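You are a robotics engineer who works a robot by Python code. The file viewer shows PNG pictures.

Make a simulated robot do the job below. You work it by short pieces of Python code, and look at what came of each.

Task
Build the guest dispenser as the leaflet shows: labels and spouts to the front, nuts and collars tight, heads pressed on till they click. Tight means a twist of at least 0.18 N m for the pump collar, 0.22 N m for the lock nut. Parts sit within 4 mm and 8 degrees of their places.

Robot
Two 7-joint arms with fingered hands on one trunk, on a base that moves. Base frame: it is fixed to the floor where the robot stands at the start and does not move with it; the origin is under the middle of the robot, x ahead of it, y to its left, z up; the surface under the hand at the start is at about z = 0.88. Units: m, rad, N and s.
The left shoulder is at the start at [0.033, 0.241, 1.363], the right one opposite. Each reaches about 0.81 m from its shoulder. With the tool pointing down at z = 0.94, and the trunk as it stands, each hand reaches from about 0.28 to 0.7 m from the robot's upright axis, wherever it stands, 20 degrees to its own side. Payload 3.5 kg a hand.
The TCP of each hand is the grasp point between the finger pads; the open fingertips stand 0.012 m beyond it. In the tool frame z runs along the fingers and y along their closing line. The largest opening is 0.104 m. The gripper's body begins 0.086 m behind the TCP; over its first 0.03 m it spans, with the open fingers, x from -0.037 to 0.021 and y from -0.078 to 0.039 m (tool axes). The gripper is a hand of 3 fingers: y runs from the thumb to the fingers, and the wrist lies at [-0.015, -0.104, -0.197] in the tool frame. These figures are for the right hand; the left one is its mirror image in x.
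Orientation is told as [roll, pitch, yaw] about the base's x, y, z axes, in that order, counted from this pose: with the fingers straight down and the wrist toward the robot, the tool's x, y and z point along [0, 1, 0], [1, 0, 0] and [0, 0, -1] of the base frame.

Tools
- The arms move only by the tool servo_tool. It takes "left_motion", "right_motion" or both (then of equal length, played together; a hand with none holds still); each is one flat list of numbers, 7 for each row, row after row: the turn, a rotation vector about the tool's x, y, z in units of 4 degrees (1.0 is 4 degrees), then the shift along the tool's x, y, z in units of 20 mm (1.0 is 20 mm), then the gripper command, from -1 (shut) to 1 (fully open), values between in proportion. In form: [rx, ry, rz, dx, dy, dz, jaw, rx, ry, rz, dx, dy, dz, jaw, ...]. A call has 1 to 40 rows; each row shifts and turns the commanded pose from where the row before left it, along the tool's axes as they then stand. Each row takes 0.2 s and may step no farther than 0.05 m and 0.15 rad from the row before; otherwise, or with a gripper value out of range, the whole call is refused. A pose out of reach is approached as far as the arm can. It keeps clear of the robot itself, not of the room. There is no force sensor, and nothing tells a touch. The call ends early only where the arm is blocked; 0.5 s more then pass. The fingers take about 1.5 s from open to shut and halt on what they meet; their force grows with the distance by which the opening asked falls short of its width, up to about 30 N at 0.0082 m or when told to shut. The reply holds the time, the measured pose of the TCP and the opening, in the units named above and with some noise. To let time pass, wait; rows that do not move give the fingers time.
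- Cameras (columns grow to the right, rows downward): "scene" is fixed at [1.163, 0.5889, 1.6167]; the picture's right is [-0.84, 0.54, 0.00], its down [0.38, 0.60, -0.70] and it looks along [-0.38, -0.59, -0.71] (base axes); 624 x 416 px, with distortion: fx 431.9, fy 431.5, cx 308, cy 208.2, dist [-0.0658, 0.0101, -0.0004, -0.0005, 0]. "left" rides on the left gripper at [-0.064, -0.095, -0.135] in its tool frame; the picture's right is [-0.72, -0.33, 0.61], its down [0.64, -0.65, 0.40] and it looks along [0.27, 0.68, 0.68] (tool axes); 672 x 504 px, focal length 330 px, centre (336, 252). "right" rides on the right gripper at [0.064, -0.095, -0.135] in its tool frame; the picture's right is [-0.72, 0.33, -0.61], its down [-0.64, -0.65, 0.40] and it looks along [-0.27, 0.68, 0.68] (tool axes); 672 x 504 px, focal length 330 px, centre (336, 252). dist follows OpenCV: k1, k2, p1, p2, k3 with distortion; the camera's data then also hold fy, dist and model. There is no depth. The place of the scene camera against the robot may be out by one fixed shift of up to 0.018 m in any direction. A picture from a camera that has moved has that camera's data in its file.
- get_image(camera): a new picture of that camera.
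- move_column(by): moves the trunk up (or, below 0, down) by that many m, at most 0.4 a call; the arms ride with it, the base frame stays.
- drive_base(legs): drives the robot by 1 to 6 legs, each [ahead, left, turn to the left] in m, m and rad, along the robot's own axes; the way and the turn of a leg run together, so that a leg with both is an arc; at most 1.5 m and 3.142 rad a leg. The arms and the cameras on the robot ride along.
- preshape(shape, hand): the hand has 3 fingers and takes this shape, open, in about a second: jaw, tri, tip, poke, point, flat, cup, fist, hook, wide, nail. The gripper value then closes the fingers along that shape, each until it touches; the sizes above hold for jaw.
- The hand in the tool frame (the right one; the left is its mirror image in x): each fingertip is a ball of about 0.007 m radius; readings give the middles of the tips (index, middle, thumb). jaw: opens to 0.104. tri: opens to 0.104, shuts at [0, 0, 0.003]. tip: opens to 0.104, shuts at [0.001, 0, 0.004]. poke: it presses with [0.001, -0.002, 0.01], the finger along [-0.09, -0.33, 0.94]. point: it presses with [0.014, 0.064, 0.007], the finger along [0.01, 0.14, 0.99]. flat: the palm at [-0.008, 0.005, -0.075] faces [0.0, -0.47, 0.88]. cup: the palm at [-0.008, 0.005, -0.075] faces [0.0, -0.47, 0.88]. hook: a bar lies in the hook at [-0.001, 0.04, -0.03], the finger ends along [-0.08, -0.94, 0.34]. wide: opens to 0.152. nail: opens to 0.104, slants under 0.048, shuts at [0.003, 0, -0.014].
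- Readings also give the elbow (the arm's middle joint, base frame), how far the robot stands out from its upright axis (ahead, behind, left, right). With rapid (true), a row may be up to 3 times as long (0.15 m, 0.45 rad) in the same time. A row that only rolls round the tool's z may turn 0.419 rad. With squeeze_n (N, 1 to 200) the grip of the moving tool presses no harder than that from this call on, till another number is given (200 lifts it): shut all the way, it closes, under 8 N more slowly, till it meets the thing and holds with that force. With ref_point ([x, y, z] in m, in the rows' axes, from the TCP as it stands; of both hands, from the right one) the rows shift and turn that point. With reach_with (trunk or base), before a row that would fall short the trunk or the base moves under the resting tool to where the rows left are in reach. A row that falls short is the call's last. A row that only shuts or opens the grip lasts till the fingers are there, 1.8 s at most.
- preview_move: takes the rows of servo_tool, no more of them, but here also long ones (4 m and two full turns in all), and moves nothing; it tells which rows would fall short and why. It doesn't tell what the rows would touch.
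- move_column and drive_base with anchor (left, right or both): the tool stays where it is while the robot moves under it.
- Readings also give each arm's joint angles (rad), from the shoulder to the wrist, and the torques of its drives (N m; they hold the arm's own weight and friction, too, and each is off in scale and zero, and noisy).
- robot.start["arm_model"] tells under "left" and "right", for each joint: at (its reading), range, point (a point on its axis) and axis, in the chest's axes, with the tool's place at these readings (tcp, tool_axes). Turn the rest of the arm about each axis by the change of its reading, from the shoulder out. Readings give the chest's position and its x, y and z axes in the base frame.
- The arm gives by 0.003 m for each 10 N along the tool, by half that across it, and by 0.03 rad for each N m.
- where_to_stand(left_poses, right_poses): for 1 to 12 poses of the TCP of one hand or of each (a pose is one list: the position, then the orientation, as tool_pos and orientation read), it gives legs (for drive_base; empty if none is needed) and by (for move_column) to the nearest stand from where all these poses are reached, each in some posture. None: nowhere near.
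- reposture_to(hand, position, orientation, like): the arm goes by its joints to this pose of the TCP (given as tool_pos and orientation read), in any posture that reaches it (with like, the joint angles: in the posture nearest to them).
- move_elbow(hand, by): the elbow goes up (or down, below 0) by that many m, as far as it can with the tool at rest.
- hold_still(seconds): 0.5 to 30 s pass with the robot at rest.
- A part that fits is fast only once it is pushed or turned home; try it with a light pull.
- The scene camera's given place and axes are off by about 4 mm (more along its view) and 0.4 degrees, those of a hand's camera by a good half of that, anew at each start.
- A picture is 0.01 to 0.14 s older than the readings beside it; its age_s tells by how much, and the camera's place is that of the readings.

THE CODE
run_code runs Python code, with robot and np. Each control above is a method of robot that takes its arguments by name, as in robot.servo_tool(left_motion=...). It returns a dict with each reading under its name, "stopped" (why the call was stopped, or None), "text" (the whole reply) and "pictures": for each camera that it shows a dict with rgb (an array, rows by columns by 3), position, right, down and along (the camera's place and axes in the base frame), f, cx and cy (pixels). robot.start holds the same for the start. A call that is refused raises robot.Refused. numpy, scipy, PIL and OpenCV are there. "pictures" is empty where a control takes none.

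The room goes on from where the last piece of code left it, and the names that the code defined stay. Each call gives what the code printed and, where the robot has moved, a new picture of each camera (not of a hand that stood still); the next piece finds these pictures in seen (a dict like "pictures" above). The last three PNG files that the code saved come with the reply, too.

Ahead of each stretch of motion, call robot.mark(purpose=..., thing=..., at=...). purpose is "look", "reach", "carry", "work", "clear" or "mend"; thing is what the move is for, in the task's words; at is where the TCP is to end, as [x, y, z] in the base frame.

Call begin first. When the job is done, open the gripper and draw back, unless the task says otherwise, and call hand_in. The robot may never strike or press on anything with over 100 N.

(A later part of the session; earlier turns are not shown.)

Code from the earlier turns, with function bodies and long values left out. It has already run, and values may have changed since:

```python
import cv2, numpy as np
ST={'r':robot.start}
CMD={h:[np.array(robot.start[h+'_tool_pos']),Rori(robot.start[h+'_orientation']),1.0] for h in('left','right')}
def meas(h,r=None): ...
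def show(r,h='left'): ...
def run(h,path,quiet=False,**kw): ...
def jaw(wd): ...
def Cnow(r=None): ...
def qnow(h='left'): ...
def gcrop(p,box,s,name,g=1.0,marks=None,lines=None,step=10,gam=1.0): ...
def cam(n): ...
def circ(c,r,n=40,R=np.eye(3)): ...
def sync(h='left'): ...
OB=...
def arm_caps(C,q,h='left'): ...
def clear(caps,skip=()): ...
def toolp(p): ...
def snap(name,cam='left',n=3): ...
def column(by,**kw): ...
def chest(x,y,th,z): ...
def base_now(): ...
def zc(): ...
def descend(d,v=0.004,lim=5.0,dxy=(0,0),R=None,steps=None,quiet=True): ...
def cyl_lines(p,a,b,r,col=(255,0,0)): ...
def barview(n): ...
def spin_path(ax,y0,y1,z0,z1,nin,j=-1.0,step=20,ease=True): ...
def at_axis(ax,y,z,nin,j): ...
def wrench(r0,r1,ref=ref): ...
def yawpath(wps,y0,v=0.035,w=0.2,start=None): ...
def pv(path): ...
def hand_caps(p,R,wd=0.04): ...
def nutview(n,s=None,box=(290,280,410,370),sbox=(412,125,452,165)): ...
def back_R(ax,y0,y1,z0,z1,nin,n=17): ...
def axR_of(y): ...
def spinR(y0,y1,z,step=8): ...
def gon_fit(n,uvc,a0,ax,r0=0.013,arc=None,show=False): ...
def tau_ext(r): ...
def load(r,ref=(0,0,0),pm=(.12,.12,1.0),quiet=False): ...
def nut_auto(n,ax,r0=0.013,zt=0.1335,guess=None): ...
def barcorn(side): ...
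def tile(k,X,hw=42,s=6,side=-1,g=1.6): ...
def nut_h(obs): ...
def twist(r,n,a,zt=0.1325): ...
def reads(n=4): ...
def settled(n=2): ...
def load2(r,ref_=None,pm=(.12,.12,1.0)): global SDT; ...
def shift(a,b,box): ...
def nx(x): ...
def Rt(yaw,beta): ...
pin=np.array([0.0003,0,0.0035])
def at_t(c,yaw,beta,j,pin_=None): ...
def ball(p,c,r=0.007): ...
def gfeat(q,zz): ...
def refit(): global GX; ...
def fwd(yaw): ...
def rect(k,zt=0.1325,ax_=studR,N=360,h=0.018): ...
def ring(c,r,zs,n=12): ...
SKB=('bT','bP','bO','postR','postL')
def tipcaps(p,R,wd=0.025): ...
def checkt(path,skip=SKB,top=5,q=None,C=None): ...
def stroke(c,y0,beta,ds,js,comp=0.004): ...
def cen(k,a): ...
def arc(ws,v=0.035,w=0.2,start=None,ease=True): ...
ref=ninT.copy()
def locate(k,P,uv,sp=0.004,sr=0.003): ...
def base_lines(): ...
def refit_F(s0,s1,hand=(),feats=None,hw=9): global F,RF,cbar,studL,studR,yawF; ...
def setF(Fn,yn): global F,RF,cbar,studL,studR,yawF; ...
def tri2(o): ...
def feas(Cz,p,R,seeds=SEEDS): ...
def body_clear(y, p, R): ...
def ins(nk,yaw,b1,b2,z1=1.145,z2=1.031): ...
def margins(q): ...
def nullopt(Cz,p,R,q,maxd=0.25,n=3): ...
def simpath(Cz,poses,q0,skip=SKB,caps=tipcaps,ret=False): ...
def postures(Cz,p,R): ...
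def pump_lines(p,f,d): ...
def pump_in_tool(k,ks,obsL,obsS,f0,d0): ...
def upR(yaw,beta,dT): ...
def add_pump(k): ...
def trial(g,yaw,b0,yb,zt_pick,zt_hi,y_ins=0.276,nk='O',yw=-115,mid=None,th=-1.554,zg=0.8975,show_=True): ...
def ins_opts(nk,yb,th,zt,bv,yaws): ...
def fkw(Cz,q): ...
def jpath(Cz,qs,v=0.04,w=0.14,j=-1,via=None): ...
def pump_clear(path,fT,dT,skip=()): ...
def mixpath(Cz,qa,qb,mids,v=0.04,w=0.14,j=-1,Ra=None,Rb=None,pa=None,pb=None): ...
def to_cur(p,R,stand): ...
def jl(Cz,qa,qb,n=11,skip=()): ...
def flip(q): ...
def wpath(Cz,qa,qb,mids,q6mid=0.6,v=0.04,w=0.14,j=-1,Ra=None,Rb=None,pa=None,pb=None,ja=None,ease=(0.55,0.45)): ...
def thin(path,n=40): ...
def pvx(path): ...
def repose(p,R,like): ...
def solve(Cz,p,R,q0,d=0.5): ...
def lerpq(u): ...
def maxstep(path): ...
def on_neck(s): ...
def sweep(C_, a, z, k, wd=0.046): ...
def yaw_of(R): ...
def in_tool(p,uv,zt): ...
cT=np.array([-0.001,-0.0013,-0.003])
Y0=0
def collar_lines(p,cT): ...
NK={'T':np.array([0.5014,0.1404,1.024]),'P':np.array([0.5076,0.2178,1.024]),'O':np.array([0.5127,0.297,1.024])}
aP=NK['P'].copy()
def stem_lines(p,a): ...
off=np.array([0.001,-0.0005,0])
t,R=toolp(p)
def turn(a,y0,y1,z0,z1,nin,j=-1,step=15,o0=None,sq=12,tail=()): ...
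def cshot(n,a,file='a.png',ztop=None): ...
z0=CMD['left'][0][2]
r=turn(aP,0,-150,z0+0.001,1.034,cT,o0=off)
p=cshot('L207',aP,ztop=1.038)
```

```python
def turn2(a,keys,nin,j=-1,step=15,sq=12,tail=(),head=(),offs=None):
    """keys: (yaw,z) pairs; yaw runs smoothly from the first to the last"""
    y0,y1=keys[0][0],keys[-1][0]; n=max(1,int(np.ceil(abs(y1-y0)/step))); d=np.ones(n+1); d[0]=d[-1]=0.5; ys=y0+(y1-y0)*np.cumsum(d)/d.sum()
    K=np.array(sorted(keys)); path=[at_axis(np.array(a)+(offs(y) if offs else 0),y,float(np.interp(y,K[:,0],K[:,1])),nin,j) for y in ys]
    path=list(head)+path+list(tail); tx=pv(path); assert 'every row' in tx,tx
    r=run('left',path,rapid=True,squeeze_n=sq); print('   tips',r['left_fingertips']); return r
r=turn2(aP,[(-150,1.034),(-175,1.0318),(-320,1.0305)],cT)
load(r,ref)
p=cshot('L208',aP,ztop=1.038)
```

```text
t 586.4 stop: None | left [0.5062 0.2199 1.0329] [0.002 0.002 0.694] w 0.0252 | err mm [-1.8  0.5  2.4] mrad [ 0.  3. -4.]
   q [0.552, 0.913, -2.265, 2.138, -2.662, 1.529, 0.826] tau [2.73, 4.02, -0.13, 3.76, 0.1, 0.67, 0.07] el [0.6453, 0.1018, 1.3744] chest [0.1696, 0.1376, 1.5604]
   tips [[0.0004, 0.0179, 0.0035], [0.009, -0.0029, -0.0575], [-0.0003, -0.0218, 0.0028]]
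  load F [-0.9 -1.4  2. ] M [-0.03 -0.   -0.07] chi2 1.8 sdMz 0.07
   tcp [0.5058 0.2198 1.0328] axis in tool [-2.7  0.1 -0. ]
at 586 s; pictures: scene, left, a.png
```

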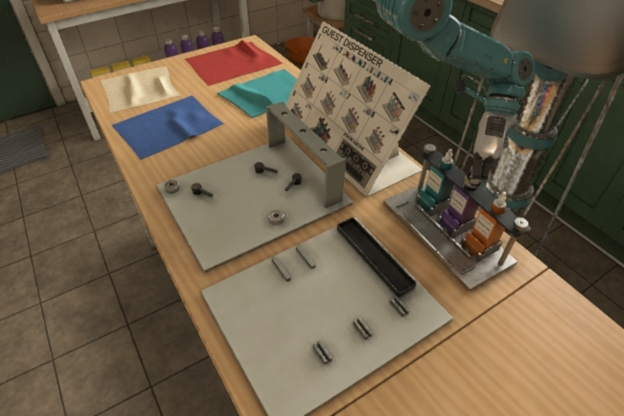

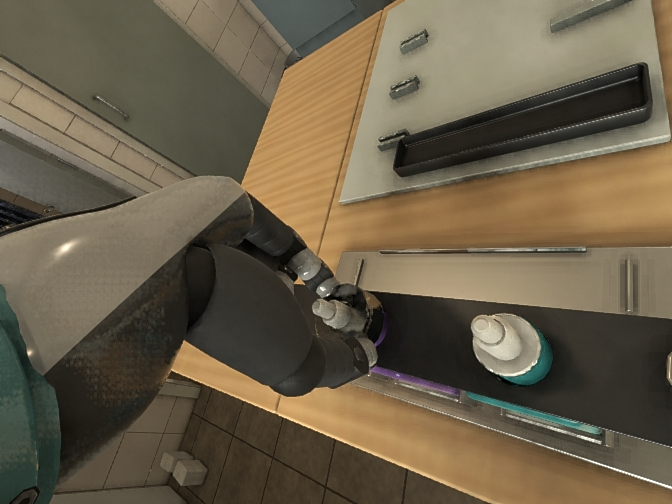

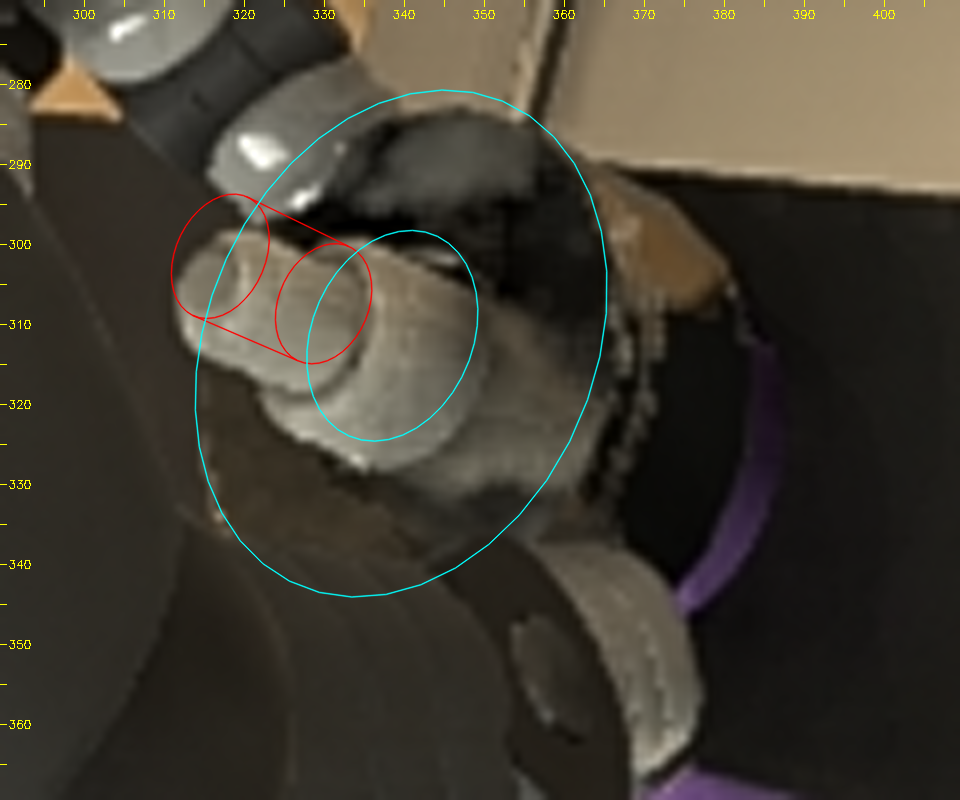

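```python
nC=np.array([-0.0003,-0.0015,0]); JOc=jaw(0.048)
def rewind(a,y0,y1,z0,z1,nin,step=20,close=True,sq=12,j=-1):
    pc0=CMD['left']; head=[(pc0[0],pc0[1],JOc)]
    n=max(1,int(np.ceil(abs(y1-y0)/step))); d=np.ones(n+1); d[0]=d[-1]=0.5; ss=np.cumsum(d)/d.sum()
    path=head+[at_axis(a,y0+(y1-y0)*s,z0+(z1-z0)*s,nin,JOc) for s in ss]
    if close: path+=[at_axis(a,y1,z1,nin,jaw(0.04)),at_axis(a,y1,z1,nin,j)]
    tx=pv(path); assert 'every row' in tx,tx
    r=run('left',path,rapid=True,squeeze_n=sq); print('   tips',r['left_fingertips']); return r
r=rewind(aP,-320,-20,1.031,1.0315,nC)
p=cshot('L209',aP,'b.png',ztop=1.036)
```

```text
t 593.3 stop: None | left [0.5081 0.2164 1.0326] [ 0.003  0.003 -0.345] w 0.0288 | err mm [-1.  -1.2  1.1] mrad [4. 2. 4.]
   q [-0.913, 0.904, -0.829, 2.066, 2.389, 1.44, -0.581] tau [-5.43, 3.16, -1.13, 2.87, -0.37, 0.43, 0.07] el [0.6078, 0.3354, 1.4204] chest [0.1697, 0.1374, 1.5604]
   tips [[-0.0002, 0.0195, 0.0038], [0.0087, -0.0034, -0.0538], [0.001, -0.023, 0.0028]]
   tcp [0.5075 0.2166 1.0332] axis in tool [ 1.2 -0.3  0. ]
at 593 s; pictures: scene, left, b.png
```

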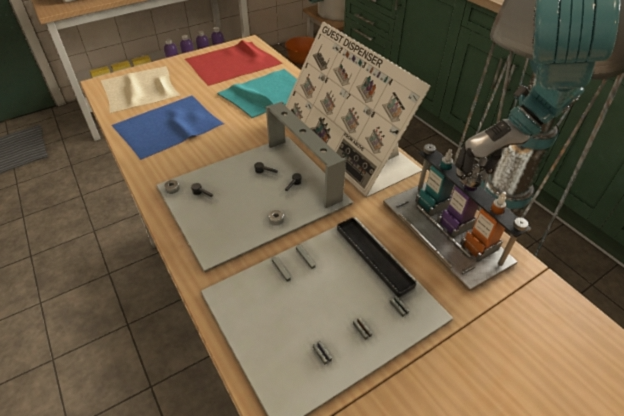

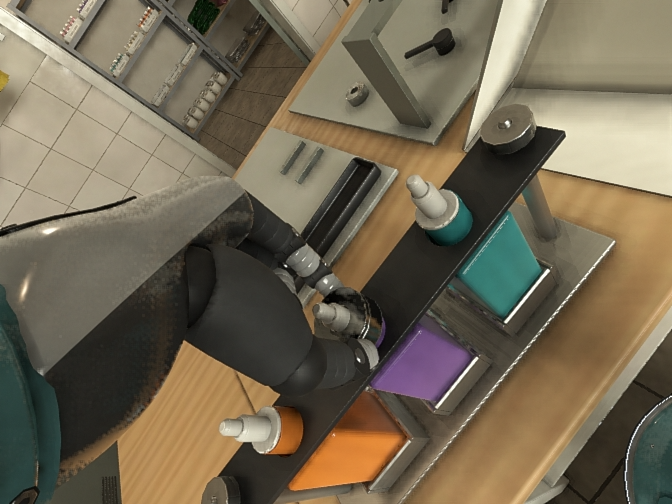

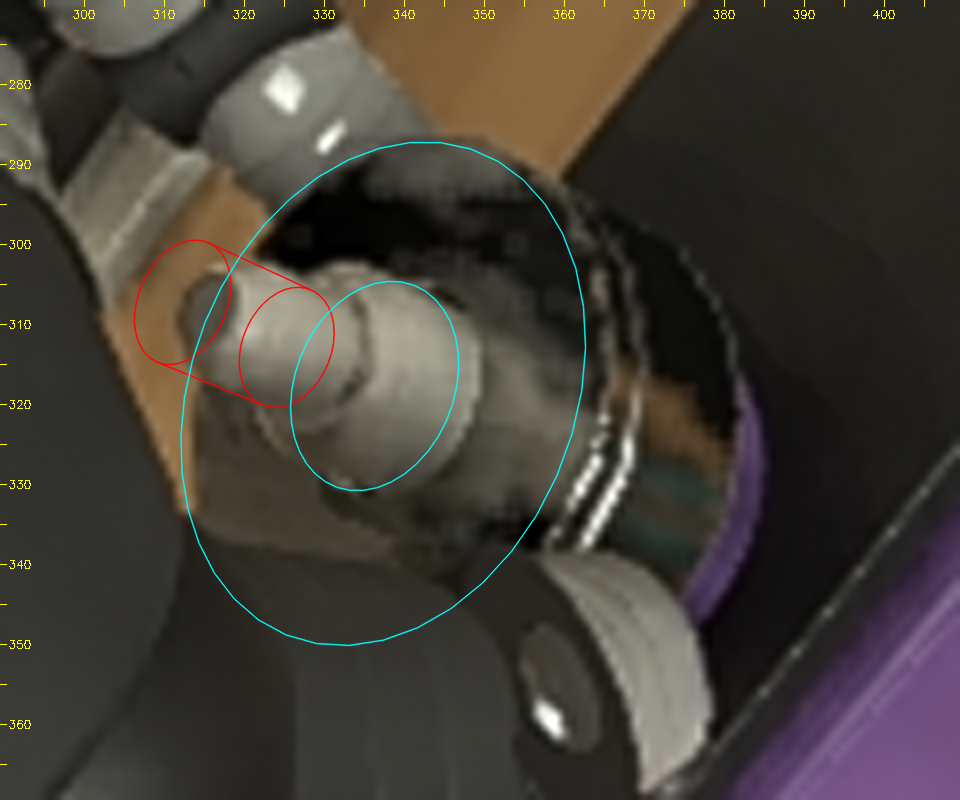

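```python
def defl(r): tp=np.array(r['left_fingertips']); return (tp[0,0]-tp[2,0])/2*1e3,(tp[0,0]+tp[2,0])/2*1e3
def load_q(r):
    import io,contextlib
    b=io.StringIO()
    with contextlib.redirect_stdout(b): x=load(r,ref)
    return b.getvalue().strip(),x
def creep(a,y,z,steps,nin,pitch=0.003,lim=1.8,sq=12,j=-1):
    d0=defl(ST['r'])[0]
    for s in steps:
        path=spin_path(a,y,y-s,z,z-pitch*s/360,nin,j=j,step=15,ease=s>45); y-=s; z-=pitch*s/360
        r=run('left',path,quiet=True,rapid=True,squeeze_n=sq); d,m=defl(r)
        print('yaw',y,'z %.4f'%meas('left')[0][2],'twist defl %.1f side %.1f'%(d-d0,m),'w',r['left_grip_width'],load_q(r)[0])
        if d-d0>lim or r['stopped']: break
    return y,z
y,z=creep(aP,-20,1.0315,[60,35,35,35,35,35,35,30],nC)
print(ST['r']['left_fingertips'])
p=cshot('L210',aP,ztop=1.034)
```

```text
yaw -80 z 1.0329 twist defl 0.0 side 0.4 w 0.0287 load F [-0.2 -0.1  0.1] M [-0.03  0.04 -0.11] chi2 3.2 sdMz 0.07
yaw -115 z 1.0317 twist defl 0.6 side -0.2 w 0.0285 load F [-1.8 -1.6  0.6] M [-0.    0.07 -0.02] chi2 1.4 sdMz 0.07
yaw -150 z 1.0314 twist defl 1.1 side -0.7 w 0.0281 load F [-1.2 -1.8  1.1] M [-0.01  0.03 -0.03] chi2 2.7 sdMz 0.07
yaw -185 z 1.0307 twist defl 1.1 side -0.7 w 0.0271 load F [-3.  -1.8 -3.3] M [ 0.01  0.06 -0.08] chi2 2.8 sdMz 0.08
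yaw -220 z 1.0324 twist defl 1.1 side -0.7 w 0.0269 load F [-2.8 -1.8 -1.9] M [-0.08  0.08  0.06] chi2 4.3 sdMz 0.07
yaw -255 z 1.0312 twist defl 0.9 side -0.5 w 0.0269 load F [-3.  -2.  -2.2] M [ 0.   -0.05 -0.05] chi2 1.6 sdMz 0.07
yaw -290 z 1.0308 twist defl 0.5 side -0.1 w 0.0269 load F [-2.8 -1.1  0.2] M [-0.07 -0.06 -0.03] chi2 2.7 sdMz 0.07
yaw -320 z 1.0292 twist defl 0.1 side 0.2 w 0.0271 load F [-2.9 -0.4 -0.2] M [-0.08 -0.04 -0.04] chi2 2.9 sdMz 0.07
[[-0.0003, 0.0196, 0.004], [0.0088, -0.0022, -0.0584], [0.0007, -0.022, 0.0035]]
   tcp [0.5064 0.2184 1.0305] axis in tool [-1.2  0.5 -0. ]
at 603 s; pictures: scene, left, a.png
```

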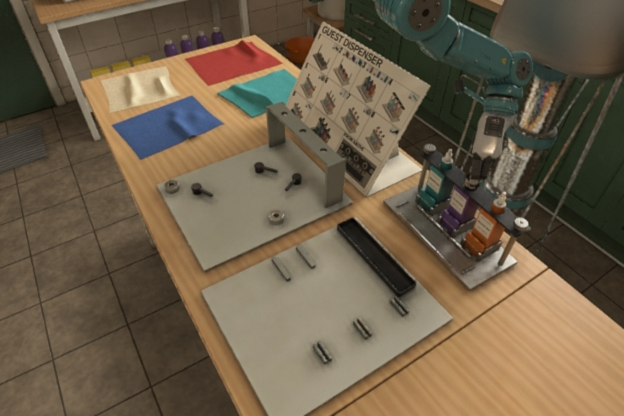

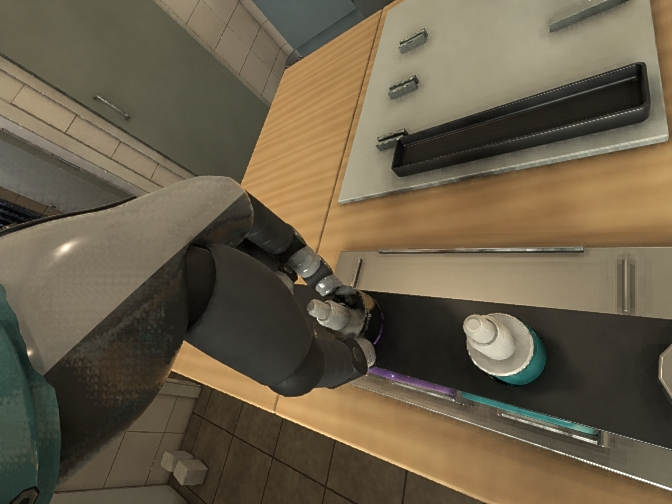

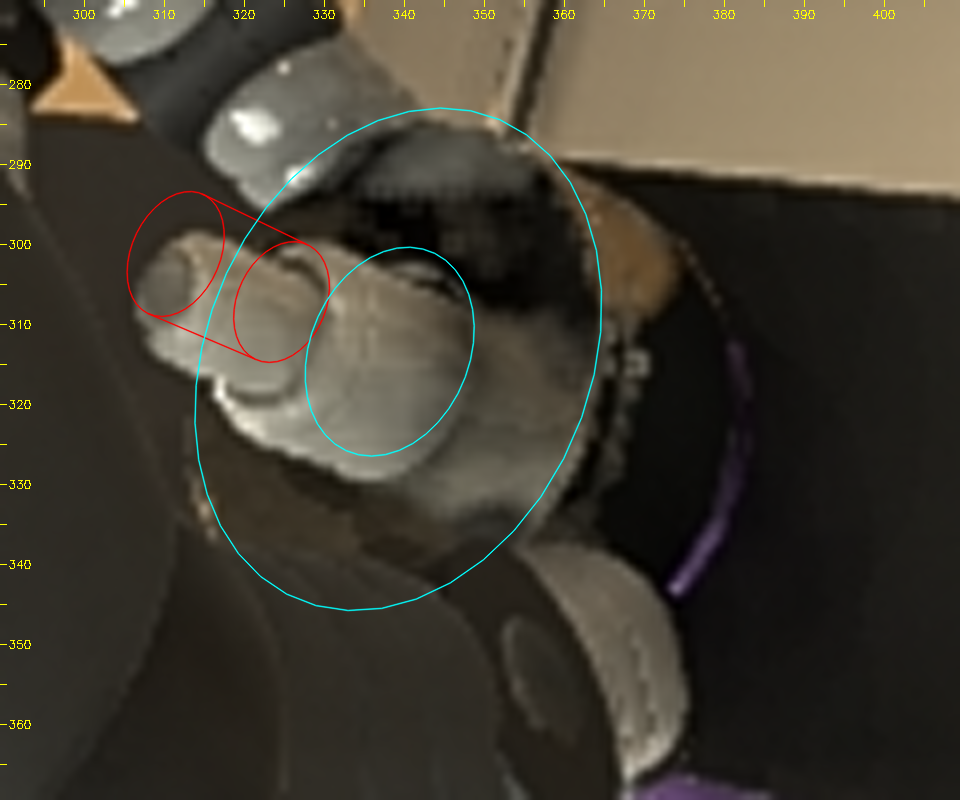

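```python
r=rewind(aP,-320,-30,1.029,1.0285,nC)
y,z=creep(aP,-30,1.0285,[35,35,35,35,35,35,35,35],nC)
print(ST['r']['left_fingertips'])
p=cshot('L211',aP,ztop=1.032)
```

```text
t 610.4 stop: None | left [0.5076 0.2171 1.0309] [ 0.     0.003 -0.526] w 0.0293 | err mm [-1.4 -0.2  2.4] mrad [ 2.  3. -2.]
   q [-0.883, 0.96, -0.911, 2.032, 2.297, 1.388, -0.606] tau [-5.68, 4.08, -1.22, 2.28, -0.38, 0.55, 0.12] el [0.6191, 0.3248, 1.4264] chest [0.1672, 0.1383, 1.5595]
   tips [[-0.0003, 0.0196, 0.004], [0.0083, -0.0027, -0.0587], [-0.0002, -0.0223, 0.0029]]
yaw -65 z 1.0306 twist defl 0.2 side -0.5 w 0.0288 load F [-0.2 -0.2 -1.1] M [-0.07 -0.01 -0.  ] chi2 4.4 sdMz 0.07
yaw -100 z 1.0294 twist defl 0.4 side -0.5 w 0.0288 load F [ 0.  -1.1 -3.6] M [ 0.05 -0.02 -0.05] chi2 2.3 sdMz 0.07
yaw -135 z 1.0289 twist defl 0.4 side -0.5 w 0.0291 load F [ 0.6 -1.5 -1.8] M [ 0.04  0.06 -0.06] chi2 2.7 sdMz 0.07
yaw -170 z 1.0286 twist defl -0.1 side -1.2 w 0.0291 load F [ 0.  -2.9 -1.2] M [-0.    0.02 -0.04] chi2 2.1 sdMz 0.08
yaw -205 z 1.0299 twist defl 0.0 side -1.4 w 0.0287 load F [-2.1 -3.  -2.3] M [ 0.01 -0.   -0.02] chi2 1.7 sdMz 0.07
yaw -240 z 1.0289 twist defl 0.0 side -1.4 w 0.0287 load F [-3.5 -2.3 -3.8] M [ 0.   -0.06 -0.04] chi2 2.1 sdMz 0.07
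yaw -275 z 1.0293 twist defl 0.1 side -0.5 w 0.0287 load F [-2.9 -0.6 -0.9] M [ 0.   -0.04 -0.01] chi2 1.2 sdMz 0.07
yaw -310 z 1.0290 twist defl 0.1 side -0.5 w 0.0286 load F [-2.5  0.7 -0.3] M [ 0.06  0.05 -0.03] chi2 2.4 sdMz 0.07
[[-0.0004, 0.0189, 0.004], [0.008, -0.004, -0.0586], [-0.0006, -0.0218, 0.0025]]
   tcp [0.5071 0.218  1.029 ] axis in tool [-0.5  0.2 -0. ]
at 619 s; pictures: scene, left, a.png
```

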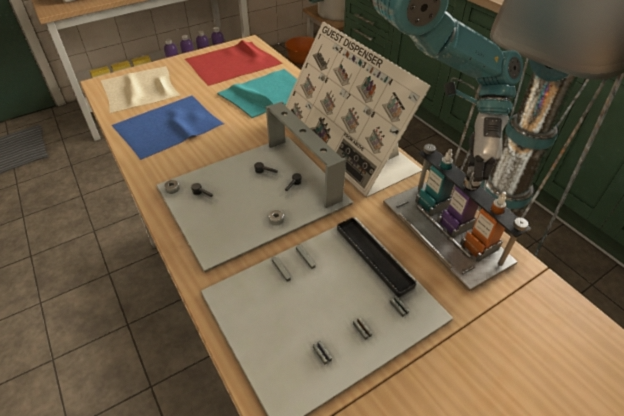

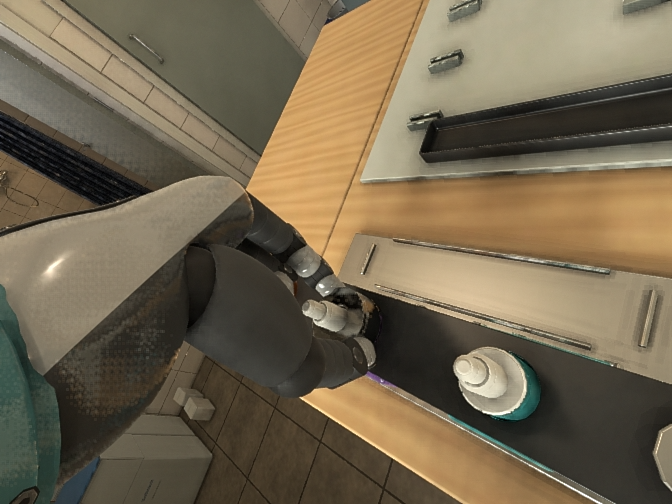

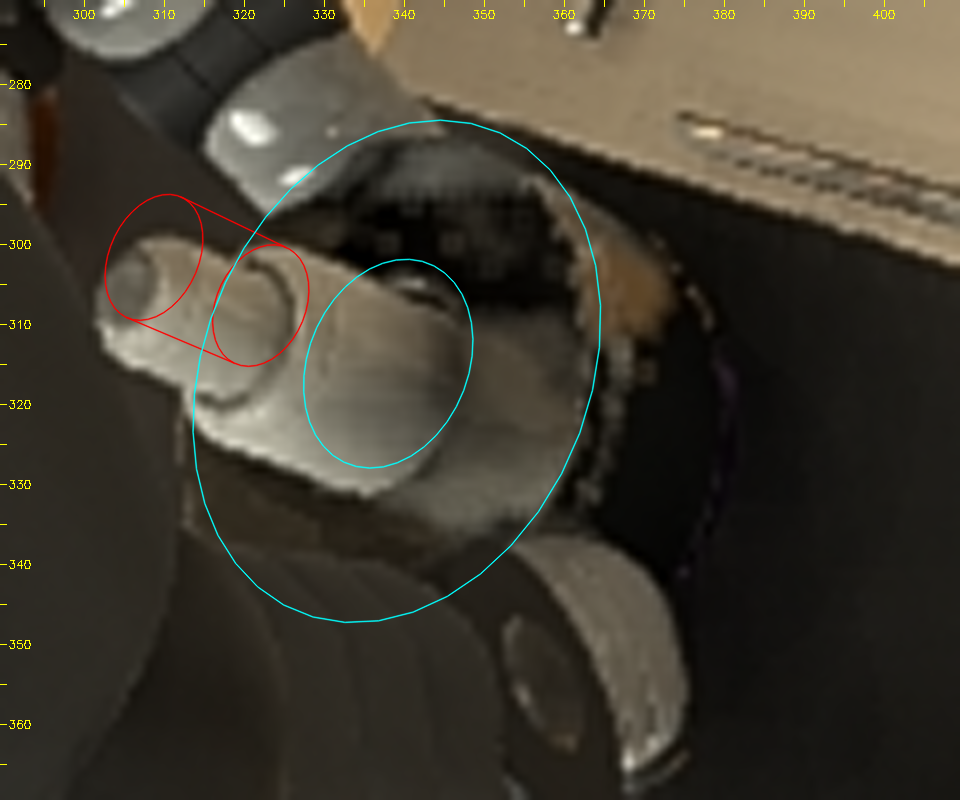

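```python
r=rewind(aP,-310,-30,1.0265,1.026,nC)
y,z=creep(aP,-30,1.026,[35,35,35,35,35,35,35,35],nC)
print(ST['r']['left_fingertips'])
p=cshot('L212',aP,ztop=1.030)
```

```text
t 625.0 stop: None | left [0.5077 0.2163 1.0287] [ 0.005  0.001 -0.527] w 0.0303 | err mm [-1.3 -1.   2.7] mrad [ 5. -2. -3.]
   q [-0.874, 0.956, -0.916, 2.025, 2.3, 1.388, -0.607] tau [-4.66, 3.2, -1.2, 2.4, -0.41, 0.54, 0.12] el [0.6221, 0.325, 1.4207] chest [0.1689, 0.1375, 1.5593]
   tips [[-0.0001, 0.0213, 0.0032], [0.009, -0.0038, -0.0498], [0.0007, -0.0232, 0.0029]]
yaw -65 z 1.0278 twist defl 0.8 side -0.2 w 0.0278 load F [ 0.7 -0.9 -2.3] M [0.02 0.01 0.05] chi2 0.6 sdMz 0.07
yaw -100 z 1.0277 twist defl 0.4 side 0.2 w 0.0279 load F [-0.6 -1.8 -0. ] M [-0.01  0.09 -0.07] chi2 3.1 sdMz 0.07
yaw -135 z 1.0277 twist defl 0.3 side -1.2 w 0.0282 load F [ 0.3 -2.5  1.6] M [ 0.01  0.02 -0.03] chi2 2.0 sdMz 0.07
yaw -170 z 1.0275 twist defl 0.3 side -1.2 w 0.0274 load F [ 0.2 -3.8  0.8] M [ 0.01 -0.04 -0.04] chi2 1.6 sdMz 0.08
yaw -205 z 1.0274 twist defl 2.5 side -2.1 w 0.0268 load F [-2.4 -1.6 -1. ] M [ 0.03 -0.03 -0.2 ] chi2 2.4 sdMz 0.07
[[0.0, 0.0199, 0.0042], [0.0079, -0.003, -0.0592], [-0.0043, -0.0219, 0.0026]]
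   tcp [0.5059 0.2181 1.0272] axis in tool [-0.4 -1.7  0. ]
at 630 s; pictures: scene, left, a.png
```

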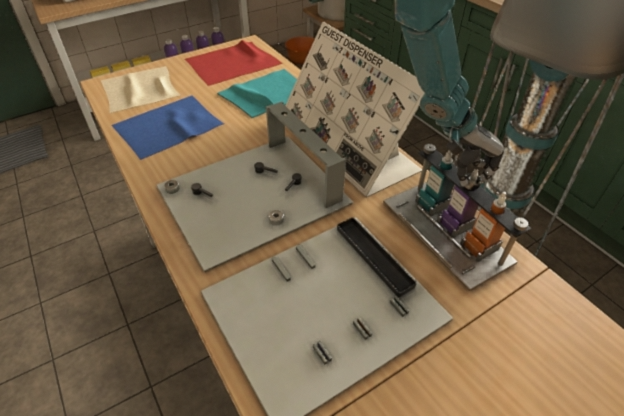

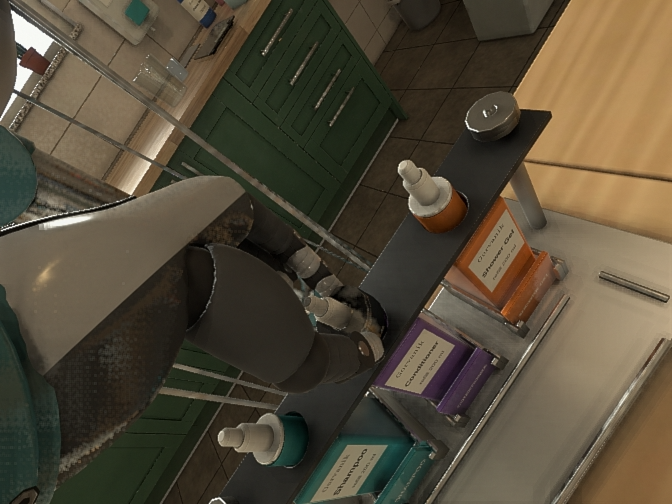

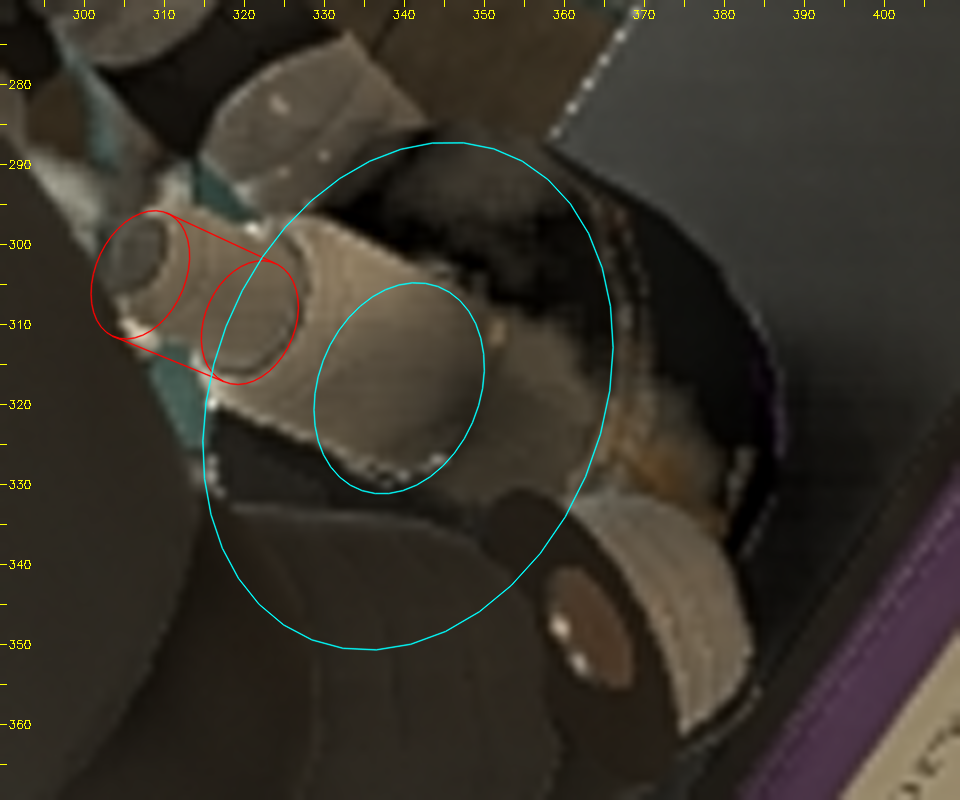

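```python
show(ST['r'])
r=settled(3); rS1=r
print(r['left_joint torques'],r['left_joint angles'])
```

```text
t 630.5 stop: None | left [0.5053 0.2185 1.0274] [0.003 0.001 2.707] w 0.0268 | err mm [-0.8  0.3  2.9] mrad [-3.  0.  2.]
   q [0.665, 1.368, -2.244, 1.915, -1.257, 0.283, 0.86] tau [2.0, 5.5, 0.55, 2.94, -0.02, 0.4, -0.12] el [0.703, 0.163, 1.4848] chest [0.1692, 0.1387, 1.5589]
  load F [-2.1 -1.8  0.2] M [-0.09  0.06 -0.16] chi2 1.4 sdMz 0.05
  load F [-2.2 -2.  -0.2] M [-0.11  0.06 -0.17] chi2 1.4 sdMz 0.05
  load F [-2.5 -1.8 -0.7] M [-0.08  0.05 -0.18] chi2 1.4 sdMz 0.05
  tips [[0.0, 0.0199, 0.0042], [0.0079, -0.003, -0.0592], [-0.0035, -0.0226, 0.0034]] w 0.0266
[1.78, 5.66, 0.74, 3.02, 0.05, 0.28, -0.21] [0.665, 1.368, -2.244, 1.915, -1.255, 0.283, 0.862]
at 632 s; pictures: scene
```

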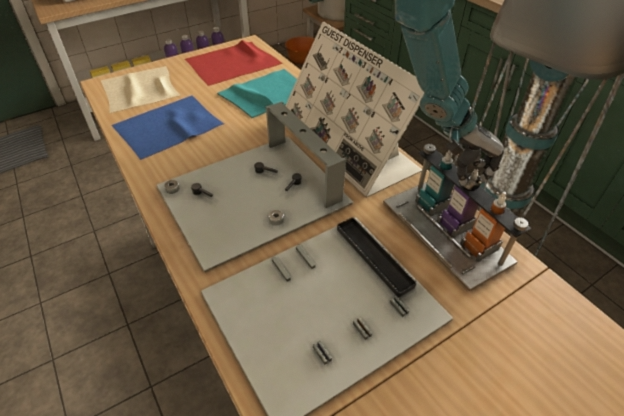

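```python
print(ref)
def inch(a,y,z,d,nin,sq=12,j=-1,n=2):
    path=[at_axis(a,y-d*s,z,nin,j) for s in(0.5,1)]
    r=run('left',path,quiet=True,squeeze_n=sq); print('yaw',y-d,'tips',np.round(np.array(r['left_fingertips'])[[0,2]]*1e3,1).tolist(),load_q(r)[0])
    r=settled(n); return y-d
y=inch(aP,y,z,10,nC)
p=cshot('L213',aP,ztop=1.030)
```

```text
[0.    0.    0.003]
yaw -215 tips [[0.5, 20.4, 4.5], [-3.5, -22.6, 3.4]] load F [-1.7  0.1  0.8] M [-0.05 -0.02 -0.3 ] chi2 3.0 sdMz 0.07
  load F [-2.3  0.5 -0.8] M [-0.03  0.17 -0.27] chi2 6.1 sdMz 0.04
  load F [-2.6  0.4 -0.6] M [-0.01  0.09 -0.29] chi2 1.2 sdMz 0.04
  tips [[0.0002, 0.0191, 0.0045], [0.0079, -0.003, -0.0592], [-0.0035, -0.0226, 0.0034]] w 0.0263
   tcp [0.5064 0.2192 1.0276] axis in tool [ 0.5 -1.8  0. ]
at 634 s; pictures: scene, left, a.png
```

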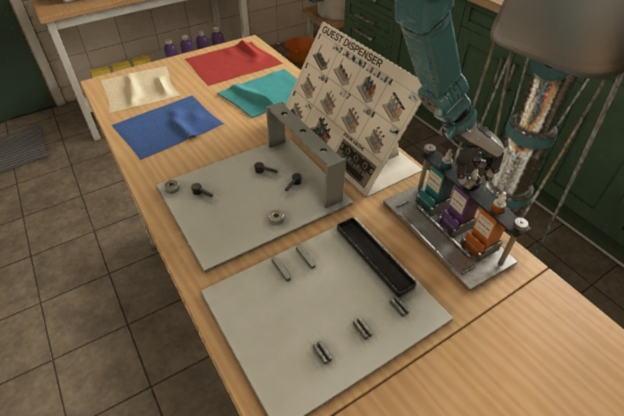

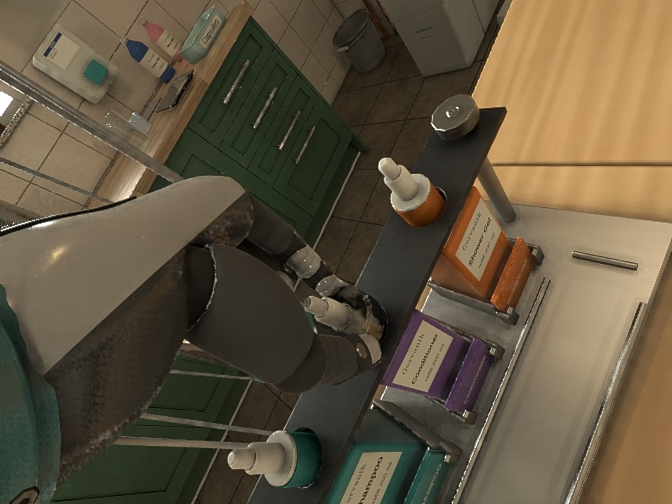

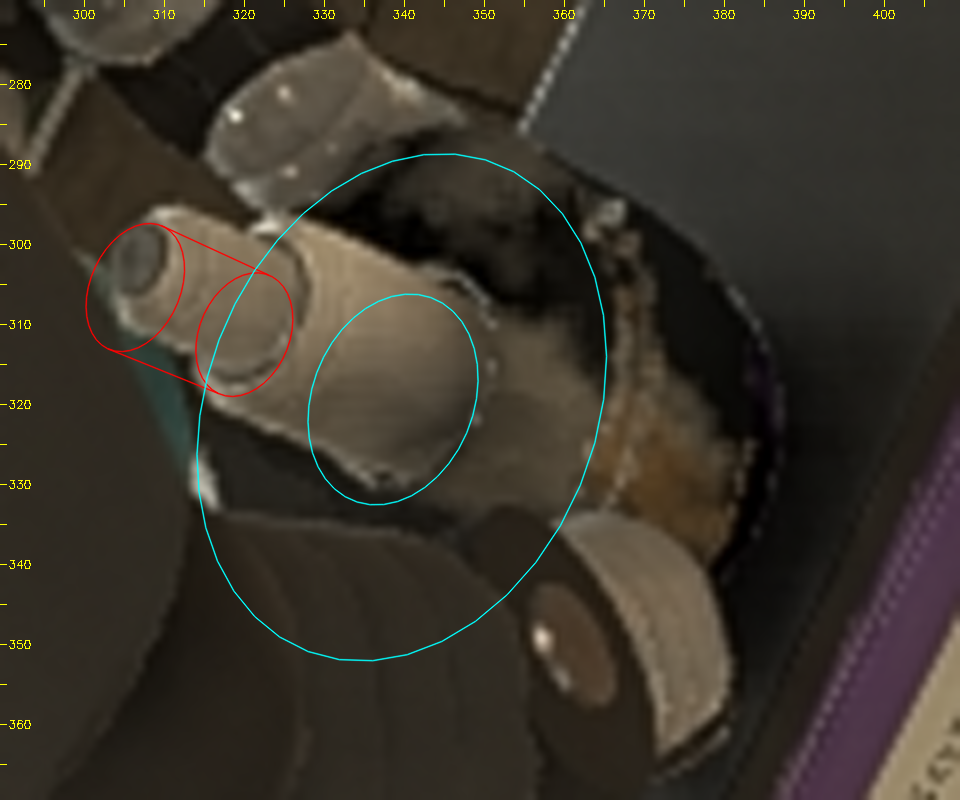

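```python
rS2=ST['r']; print(rS2['left_joint torques'])
y=inch(aP,y,z,8,nC); rS3=ST['r']; print(rS3['left_joint torques'])
p=cshot('L214',aP,ztop=1.030)
```

```text
[0.59, 5.98, -0.28, 3.16, 0.17, 0.62, -0.21]
yaw -223 tips [[0.2, 19.1, 4.5], [-4.6, -21.4, 2.6]] load F [-3.4  1.  -3.2] M [ 0.02 -0.01 -0.41] chi2 1.7 sdMz 0.07
  load F [-3.1  0.8 -3.2] M [-0.01  0.07 -0.36] chi2 0.7 sdMz 0.04
  load F [-3.   0.9 -3.3] M [-0.03  0.1  -0.35] chi2 1.2 sdMz 0.04
  tips [[0.0002, 0.0191, 0.0045], [0.0079, -0.003, -0.0592], [-0.0046, -0.0214, 0.0026]] w 0.0263
[0.67, 5.4, -0.28, 2.94, 0.11, 0.42, -0.3]
   tcp [0.505  0.2189 1.0269] axis in tool [-0.9 -2.7 -0. ]
at 636 s; pictures: scene, left, a.png
```

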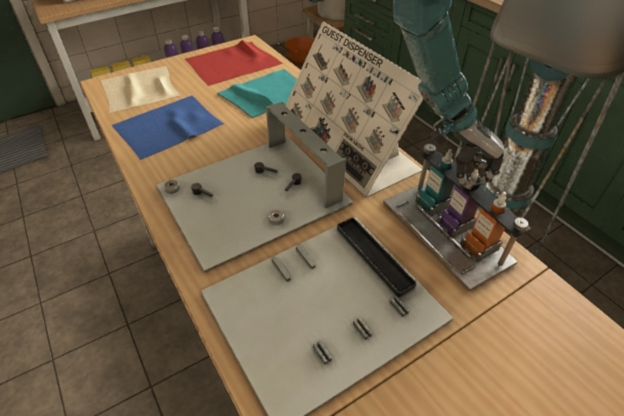

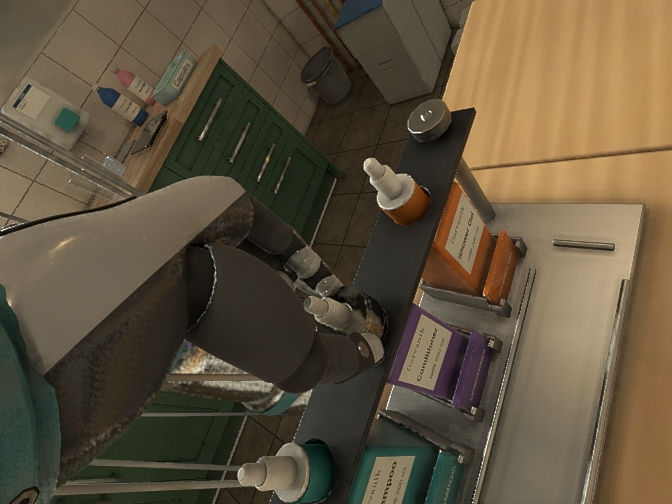

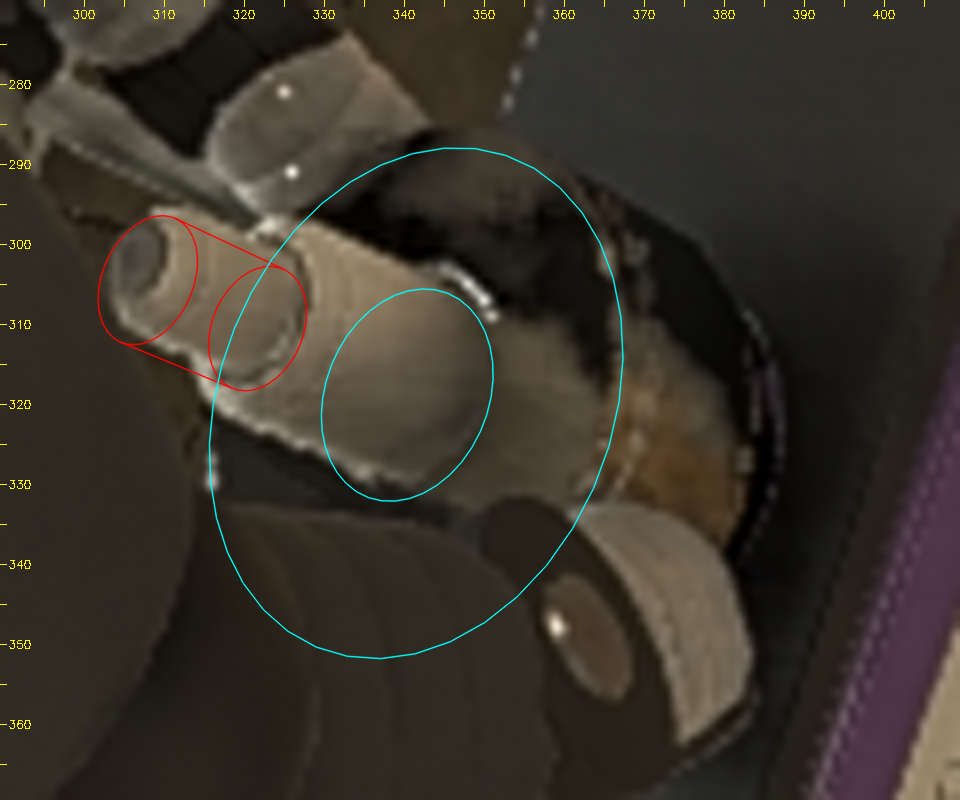

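```python
robot.mark(purpose='clear',thing='collar on the purple bottle',at=[0.506,0.218,1.07])
pc0=CMD['left']; r=run('left',[(pc0[0],pc0[1],JOc)],squeeze_n=12); print(r['left_fingertips'],r['left_joint torques']); load2(r)
wrench(r,rS3)
print('old nut readings')
for k in('rC','rD','r0','r1','r2','r3'):
    r_=globals()[k]; print(k,r_['time_s'],r_['left_grip_width'],r_['left_fingertips'],r_['left_joint torques']); load2(r_)
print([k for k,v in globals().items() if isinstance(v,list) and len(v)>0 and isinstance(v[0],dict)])
```

```text
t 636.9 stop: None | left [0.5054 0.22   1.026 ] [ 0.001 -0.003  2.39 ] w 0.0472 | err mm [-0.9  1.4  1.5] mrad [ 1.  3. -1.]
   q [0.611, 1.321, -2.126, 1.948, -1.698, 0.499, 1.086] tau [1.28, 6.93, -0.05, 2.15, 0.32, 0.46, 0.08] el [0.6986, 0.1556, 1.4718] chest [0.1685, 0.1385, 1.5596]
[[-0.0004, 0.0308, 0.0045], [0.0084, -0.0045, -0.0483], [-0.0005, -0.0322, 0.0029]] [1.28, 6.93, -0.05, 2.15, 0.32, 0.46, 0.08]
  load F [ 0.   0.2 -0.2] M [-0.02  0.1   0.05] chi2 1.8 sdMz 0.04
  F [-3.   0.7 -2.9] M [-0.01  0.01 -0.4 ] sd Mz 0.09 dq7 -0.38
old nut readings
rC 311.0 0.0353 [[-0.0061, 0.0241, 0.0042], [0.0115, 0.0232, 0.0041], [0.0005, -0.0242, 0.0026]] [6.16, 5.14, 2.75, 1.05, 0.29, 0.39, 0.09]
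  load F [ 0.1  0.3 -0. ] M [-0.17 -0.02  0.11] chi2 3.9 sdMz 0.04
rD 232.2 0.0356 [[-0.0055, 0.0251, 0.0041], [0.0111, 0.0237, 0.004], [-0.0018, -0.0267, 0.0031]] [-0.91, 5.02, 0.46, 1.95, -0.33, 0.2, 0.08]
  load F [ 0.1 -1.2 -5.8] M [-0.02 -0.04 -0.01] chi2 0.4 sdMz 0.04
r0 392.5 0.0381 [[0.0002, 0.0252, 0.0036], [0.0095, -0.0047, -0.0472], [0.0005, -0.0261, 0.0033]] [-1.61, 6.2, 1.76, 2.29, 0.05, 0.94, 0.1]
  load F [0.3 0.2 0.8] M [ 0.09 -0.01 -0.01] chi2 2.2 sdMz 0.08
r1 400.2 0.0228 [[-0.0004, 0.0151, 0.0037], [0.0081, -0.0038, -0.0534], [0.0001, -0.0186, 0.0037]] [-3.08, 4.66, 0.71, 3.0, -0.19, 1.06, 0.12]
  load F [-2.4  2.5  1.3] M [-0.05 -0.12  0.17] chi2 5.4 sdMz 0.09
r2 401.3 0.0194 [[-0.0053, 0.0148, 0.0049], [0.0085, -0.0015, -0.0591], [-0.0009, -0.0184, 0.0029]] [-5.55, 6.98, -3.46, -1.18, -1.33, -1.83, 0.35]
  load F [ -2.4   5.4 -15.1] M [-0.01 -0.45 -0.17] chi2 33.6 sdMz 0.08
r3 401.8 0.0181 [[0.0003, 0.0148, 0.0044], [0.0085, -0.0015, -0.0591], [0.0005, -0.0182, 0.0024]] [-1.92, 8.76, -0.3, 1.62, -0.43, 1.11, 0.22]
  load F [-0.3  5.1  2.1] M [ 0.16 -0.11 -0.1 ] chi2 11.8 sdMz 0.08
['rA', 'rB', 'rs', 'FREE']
at 637 s; pictures: scene, left
```

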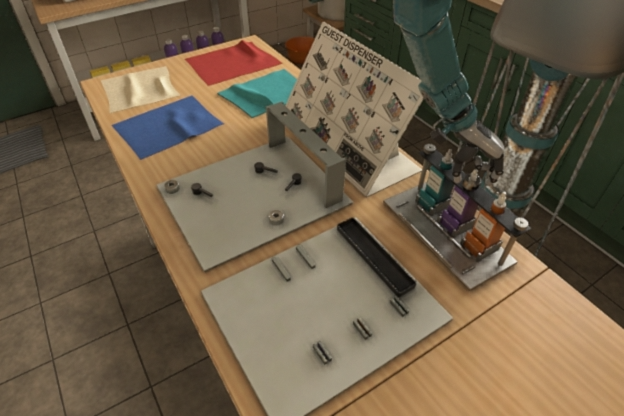

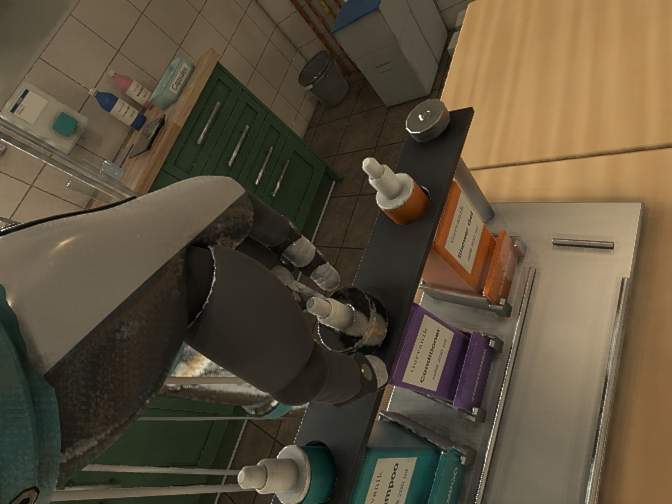

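```python
def add_collar(k): OB['c'+k]=(np.vstack([circ(np.r_[NK[k][:2],z_],0.016,12) for z_ in(1.016,1.029)]),0.0015)
add_collar('P')
for k in 'TPO': OB['p'+k]=(np.array([np.r_[NK[k][:2],z_] for z_ in(1.028,1.036,1.044,1.050)]),0.006)
Cz=Cnow(); q=qnow(); YC=-80
c2=np.array([0.8505,-0.0235,0.9005]); pc2,Rc2,_=at_axis(c2,YC,0.9005,pin,0)
C_=chest(*base_now(),1.44); print([ (np.round(qq,2),clear(tipcaps(pc2,Rc2,0.048)+arm_caps(C_,qq))[0]) for qq in postures(C_,pc2,Rc2)])
P0=CMD['left'][0]; hv=pc2+[0,0.003,0.17]
path=yawpath([(P0+[0,0,0.03],-223,JOc),(P0+[0.012,-0.003,0.055],-216,JOc),((0.68,0.11,1.10),-140,JOc),(hv,YC,JOc)],-223,v=0.035,w=0.135)
print(len(path),maxstep(path),simpath(Cz,path,q,SKB+('pP','cP','nP','bar')),pv(path))
```

```text
[(array([-0.15,  0.71,  0.52,  0.83,  1.41, -0.85, -1.22]), (0.044, 'cam', 'beam')), (array([ 0.1 ,  1.22, -1.07,  0.83,  0.2 ,  0.44,  1.24]), (0.044, 'cam', 'beam')), (array([ 0.57,  1.24, -1.89,  0.83, -2.29, -0.53, -2.22]), (0.044, 'cam', 'beam'))]
21 (np.float64(0.032461130367838625), np.float64(0.13789253832598034)) ((0.29, 4, 1), 'step 0.28', (0.045, 'th', 'pT', 0), array([ 0.15,  1.41, -1.2 ,  1.05,  0.35,  0.39,  1.2 ])) every row is in reach
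at 637 s; pictures: scene
```

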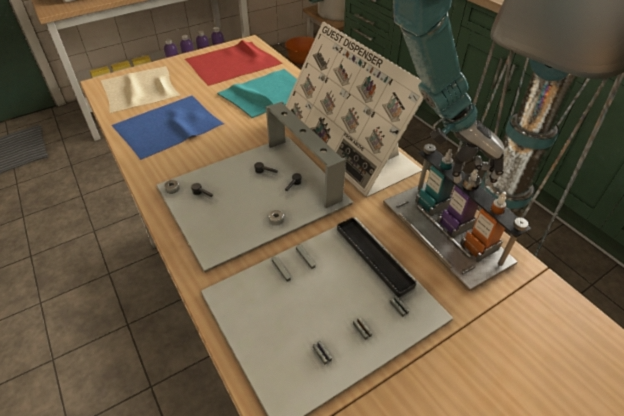

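```python
robot.mark(purpose='reach',thing='second collar',at=[float(x) for x in pc2])
r=run('left',path)
r=column(1.44-zc()); sync()
snap('L215','left',4); snap('S104','scene',4); p=cam('L215')
gcrop(p,(320,250,480,390),6,'a.png',step=5,lines=[circ(np.r_[c2[:2],0.9035],0.017),circ(np.r_[c2[:2],0.9035],0.007)])
gcrop(cam('S104'),(410,130,540,250),7.5,'b.png',step=5,marks=[NK[k]+[0,0,0.031] for k in 'TPO'])
```

```text
t 641.6 stop: None | left [ 0.8471 -0.0223  1.0718] [-0.002  0.004 -1.403] w 0.0472 | err mm [-3.1 -1.7  1.3] mrad [ 4.  3. -7.]
   q [0.93, 1.401, -2.187, 1.068, 0.806, 0.45, 0.935] tau [3.6, 7.34, 2.43, -2.32, 0.35, 0.63, 0.11] el [0.7097, 0.1517, 1.5016] chest [0.1684, 0.1387, 1.5598]
t 643.7 stop: None | left [ 0.848  -0.0214  0.9524] [ 0.     0.004 -1.403] w 0.0472 | err mm [-2.2 -0.8  1.7] mrad [ 4.  1. -7.]
   q [0.337, 1.44, -1.431, 1.086, 0.492, 0.393, 1.105] tau [3.91, 12.36, 2.66, -2.18, 0.31, 0.53, 0.05] el [0.7065, 0.1706, 1.3777] chest [0.1698, 0.1324, 1.4399]
   chest axes [[0.1547, -0.9879, -0.0147], [0.988, 0.1547, 0.0], [0.0022, -0.0145, 0.9999]] right [-0.1157, -0.3724, 1.2731]
at 644 s; pictures: scene, right, left, a.png, b.png
```

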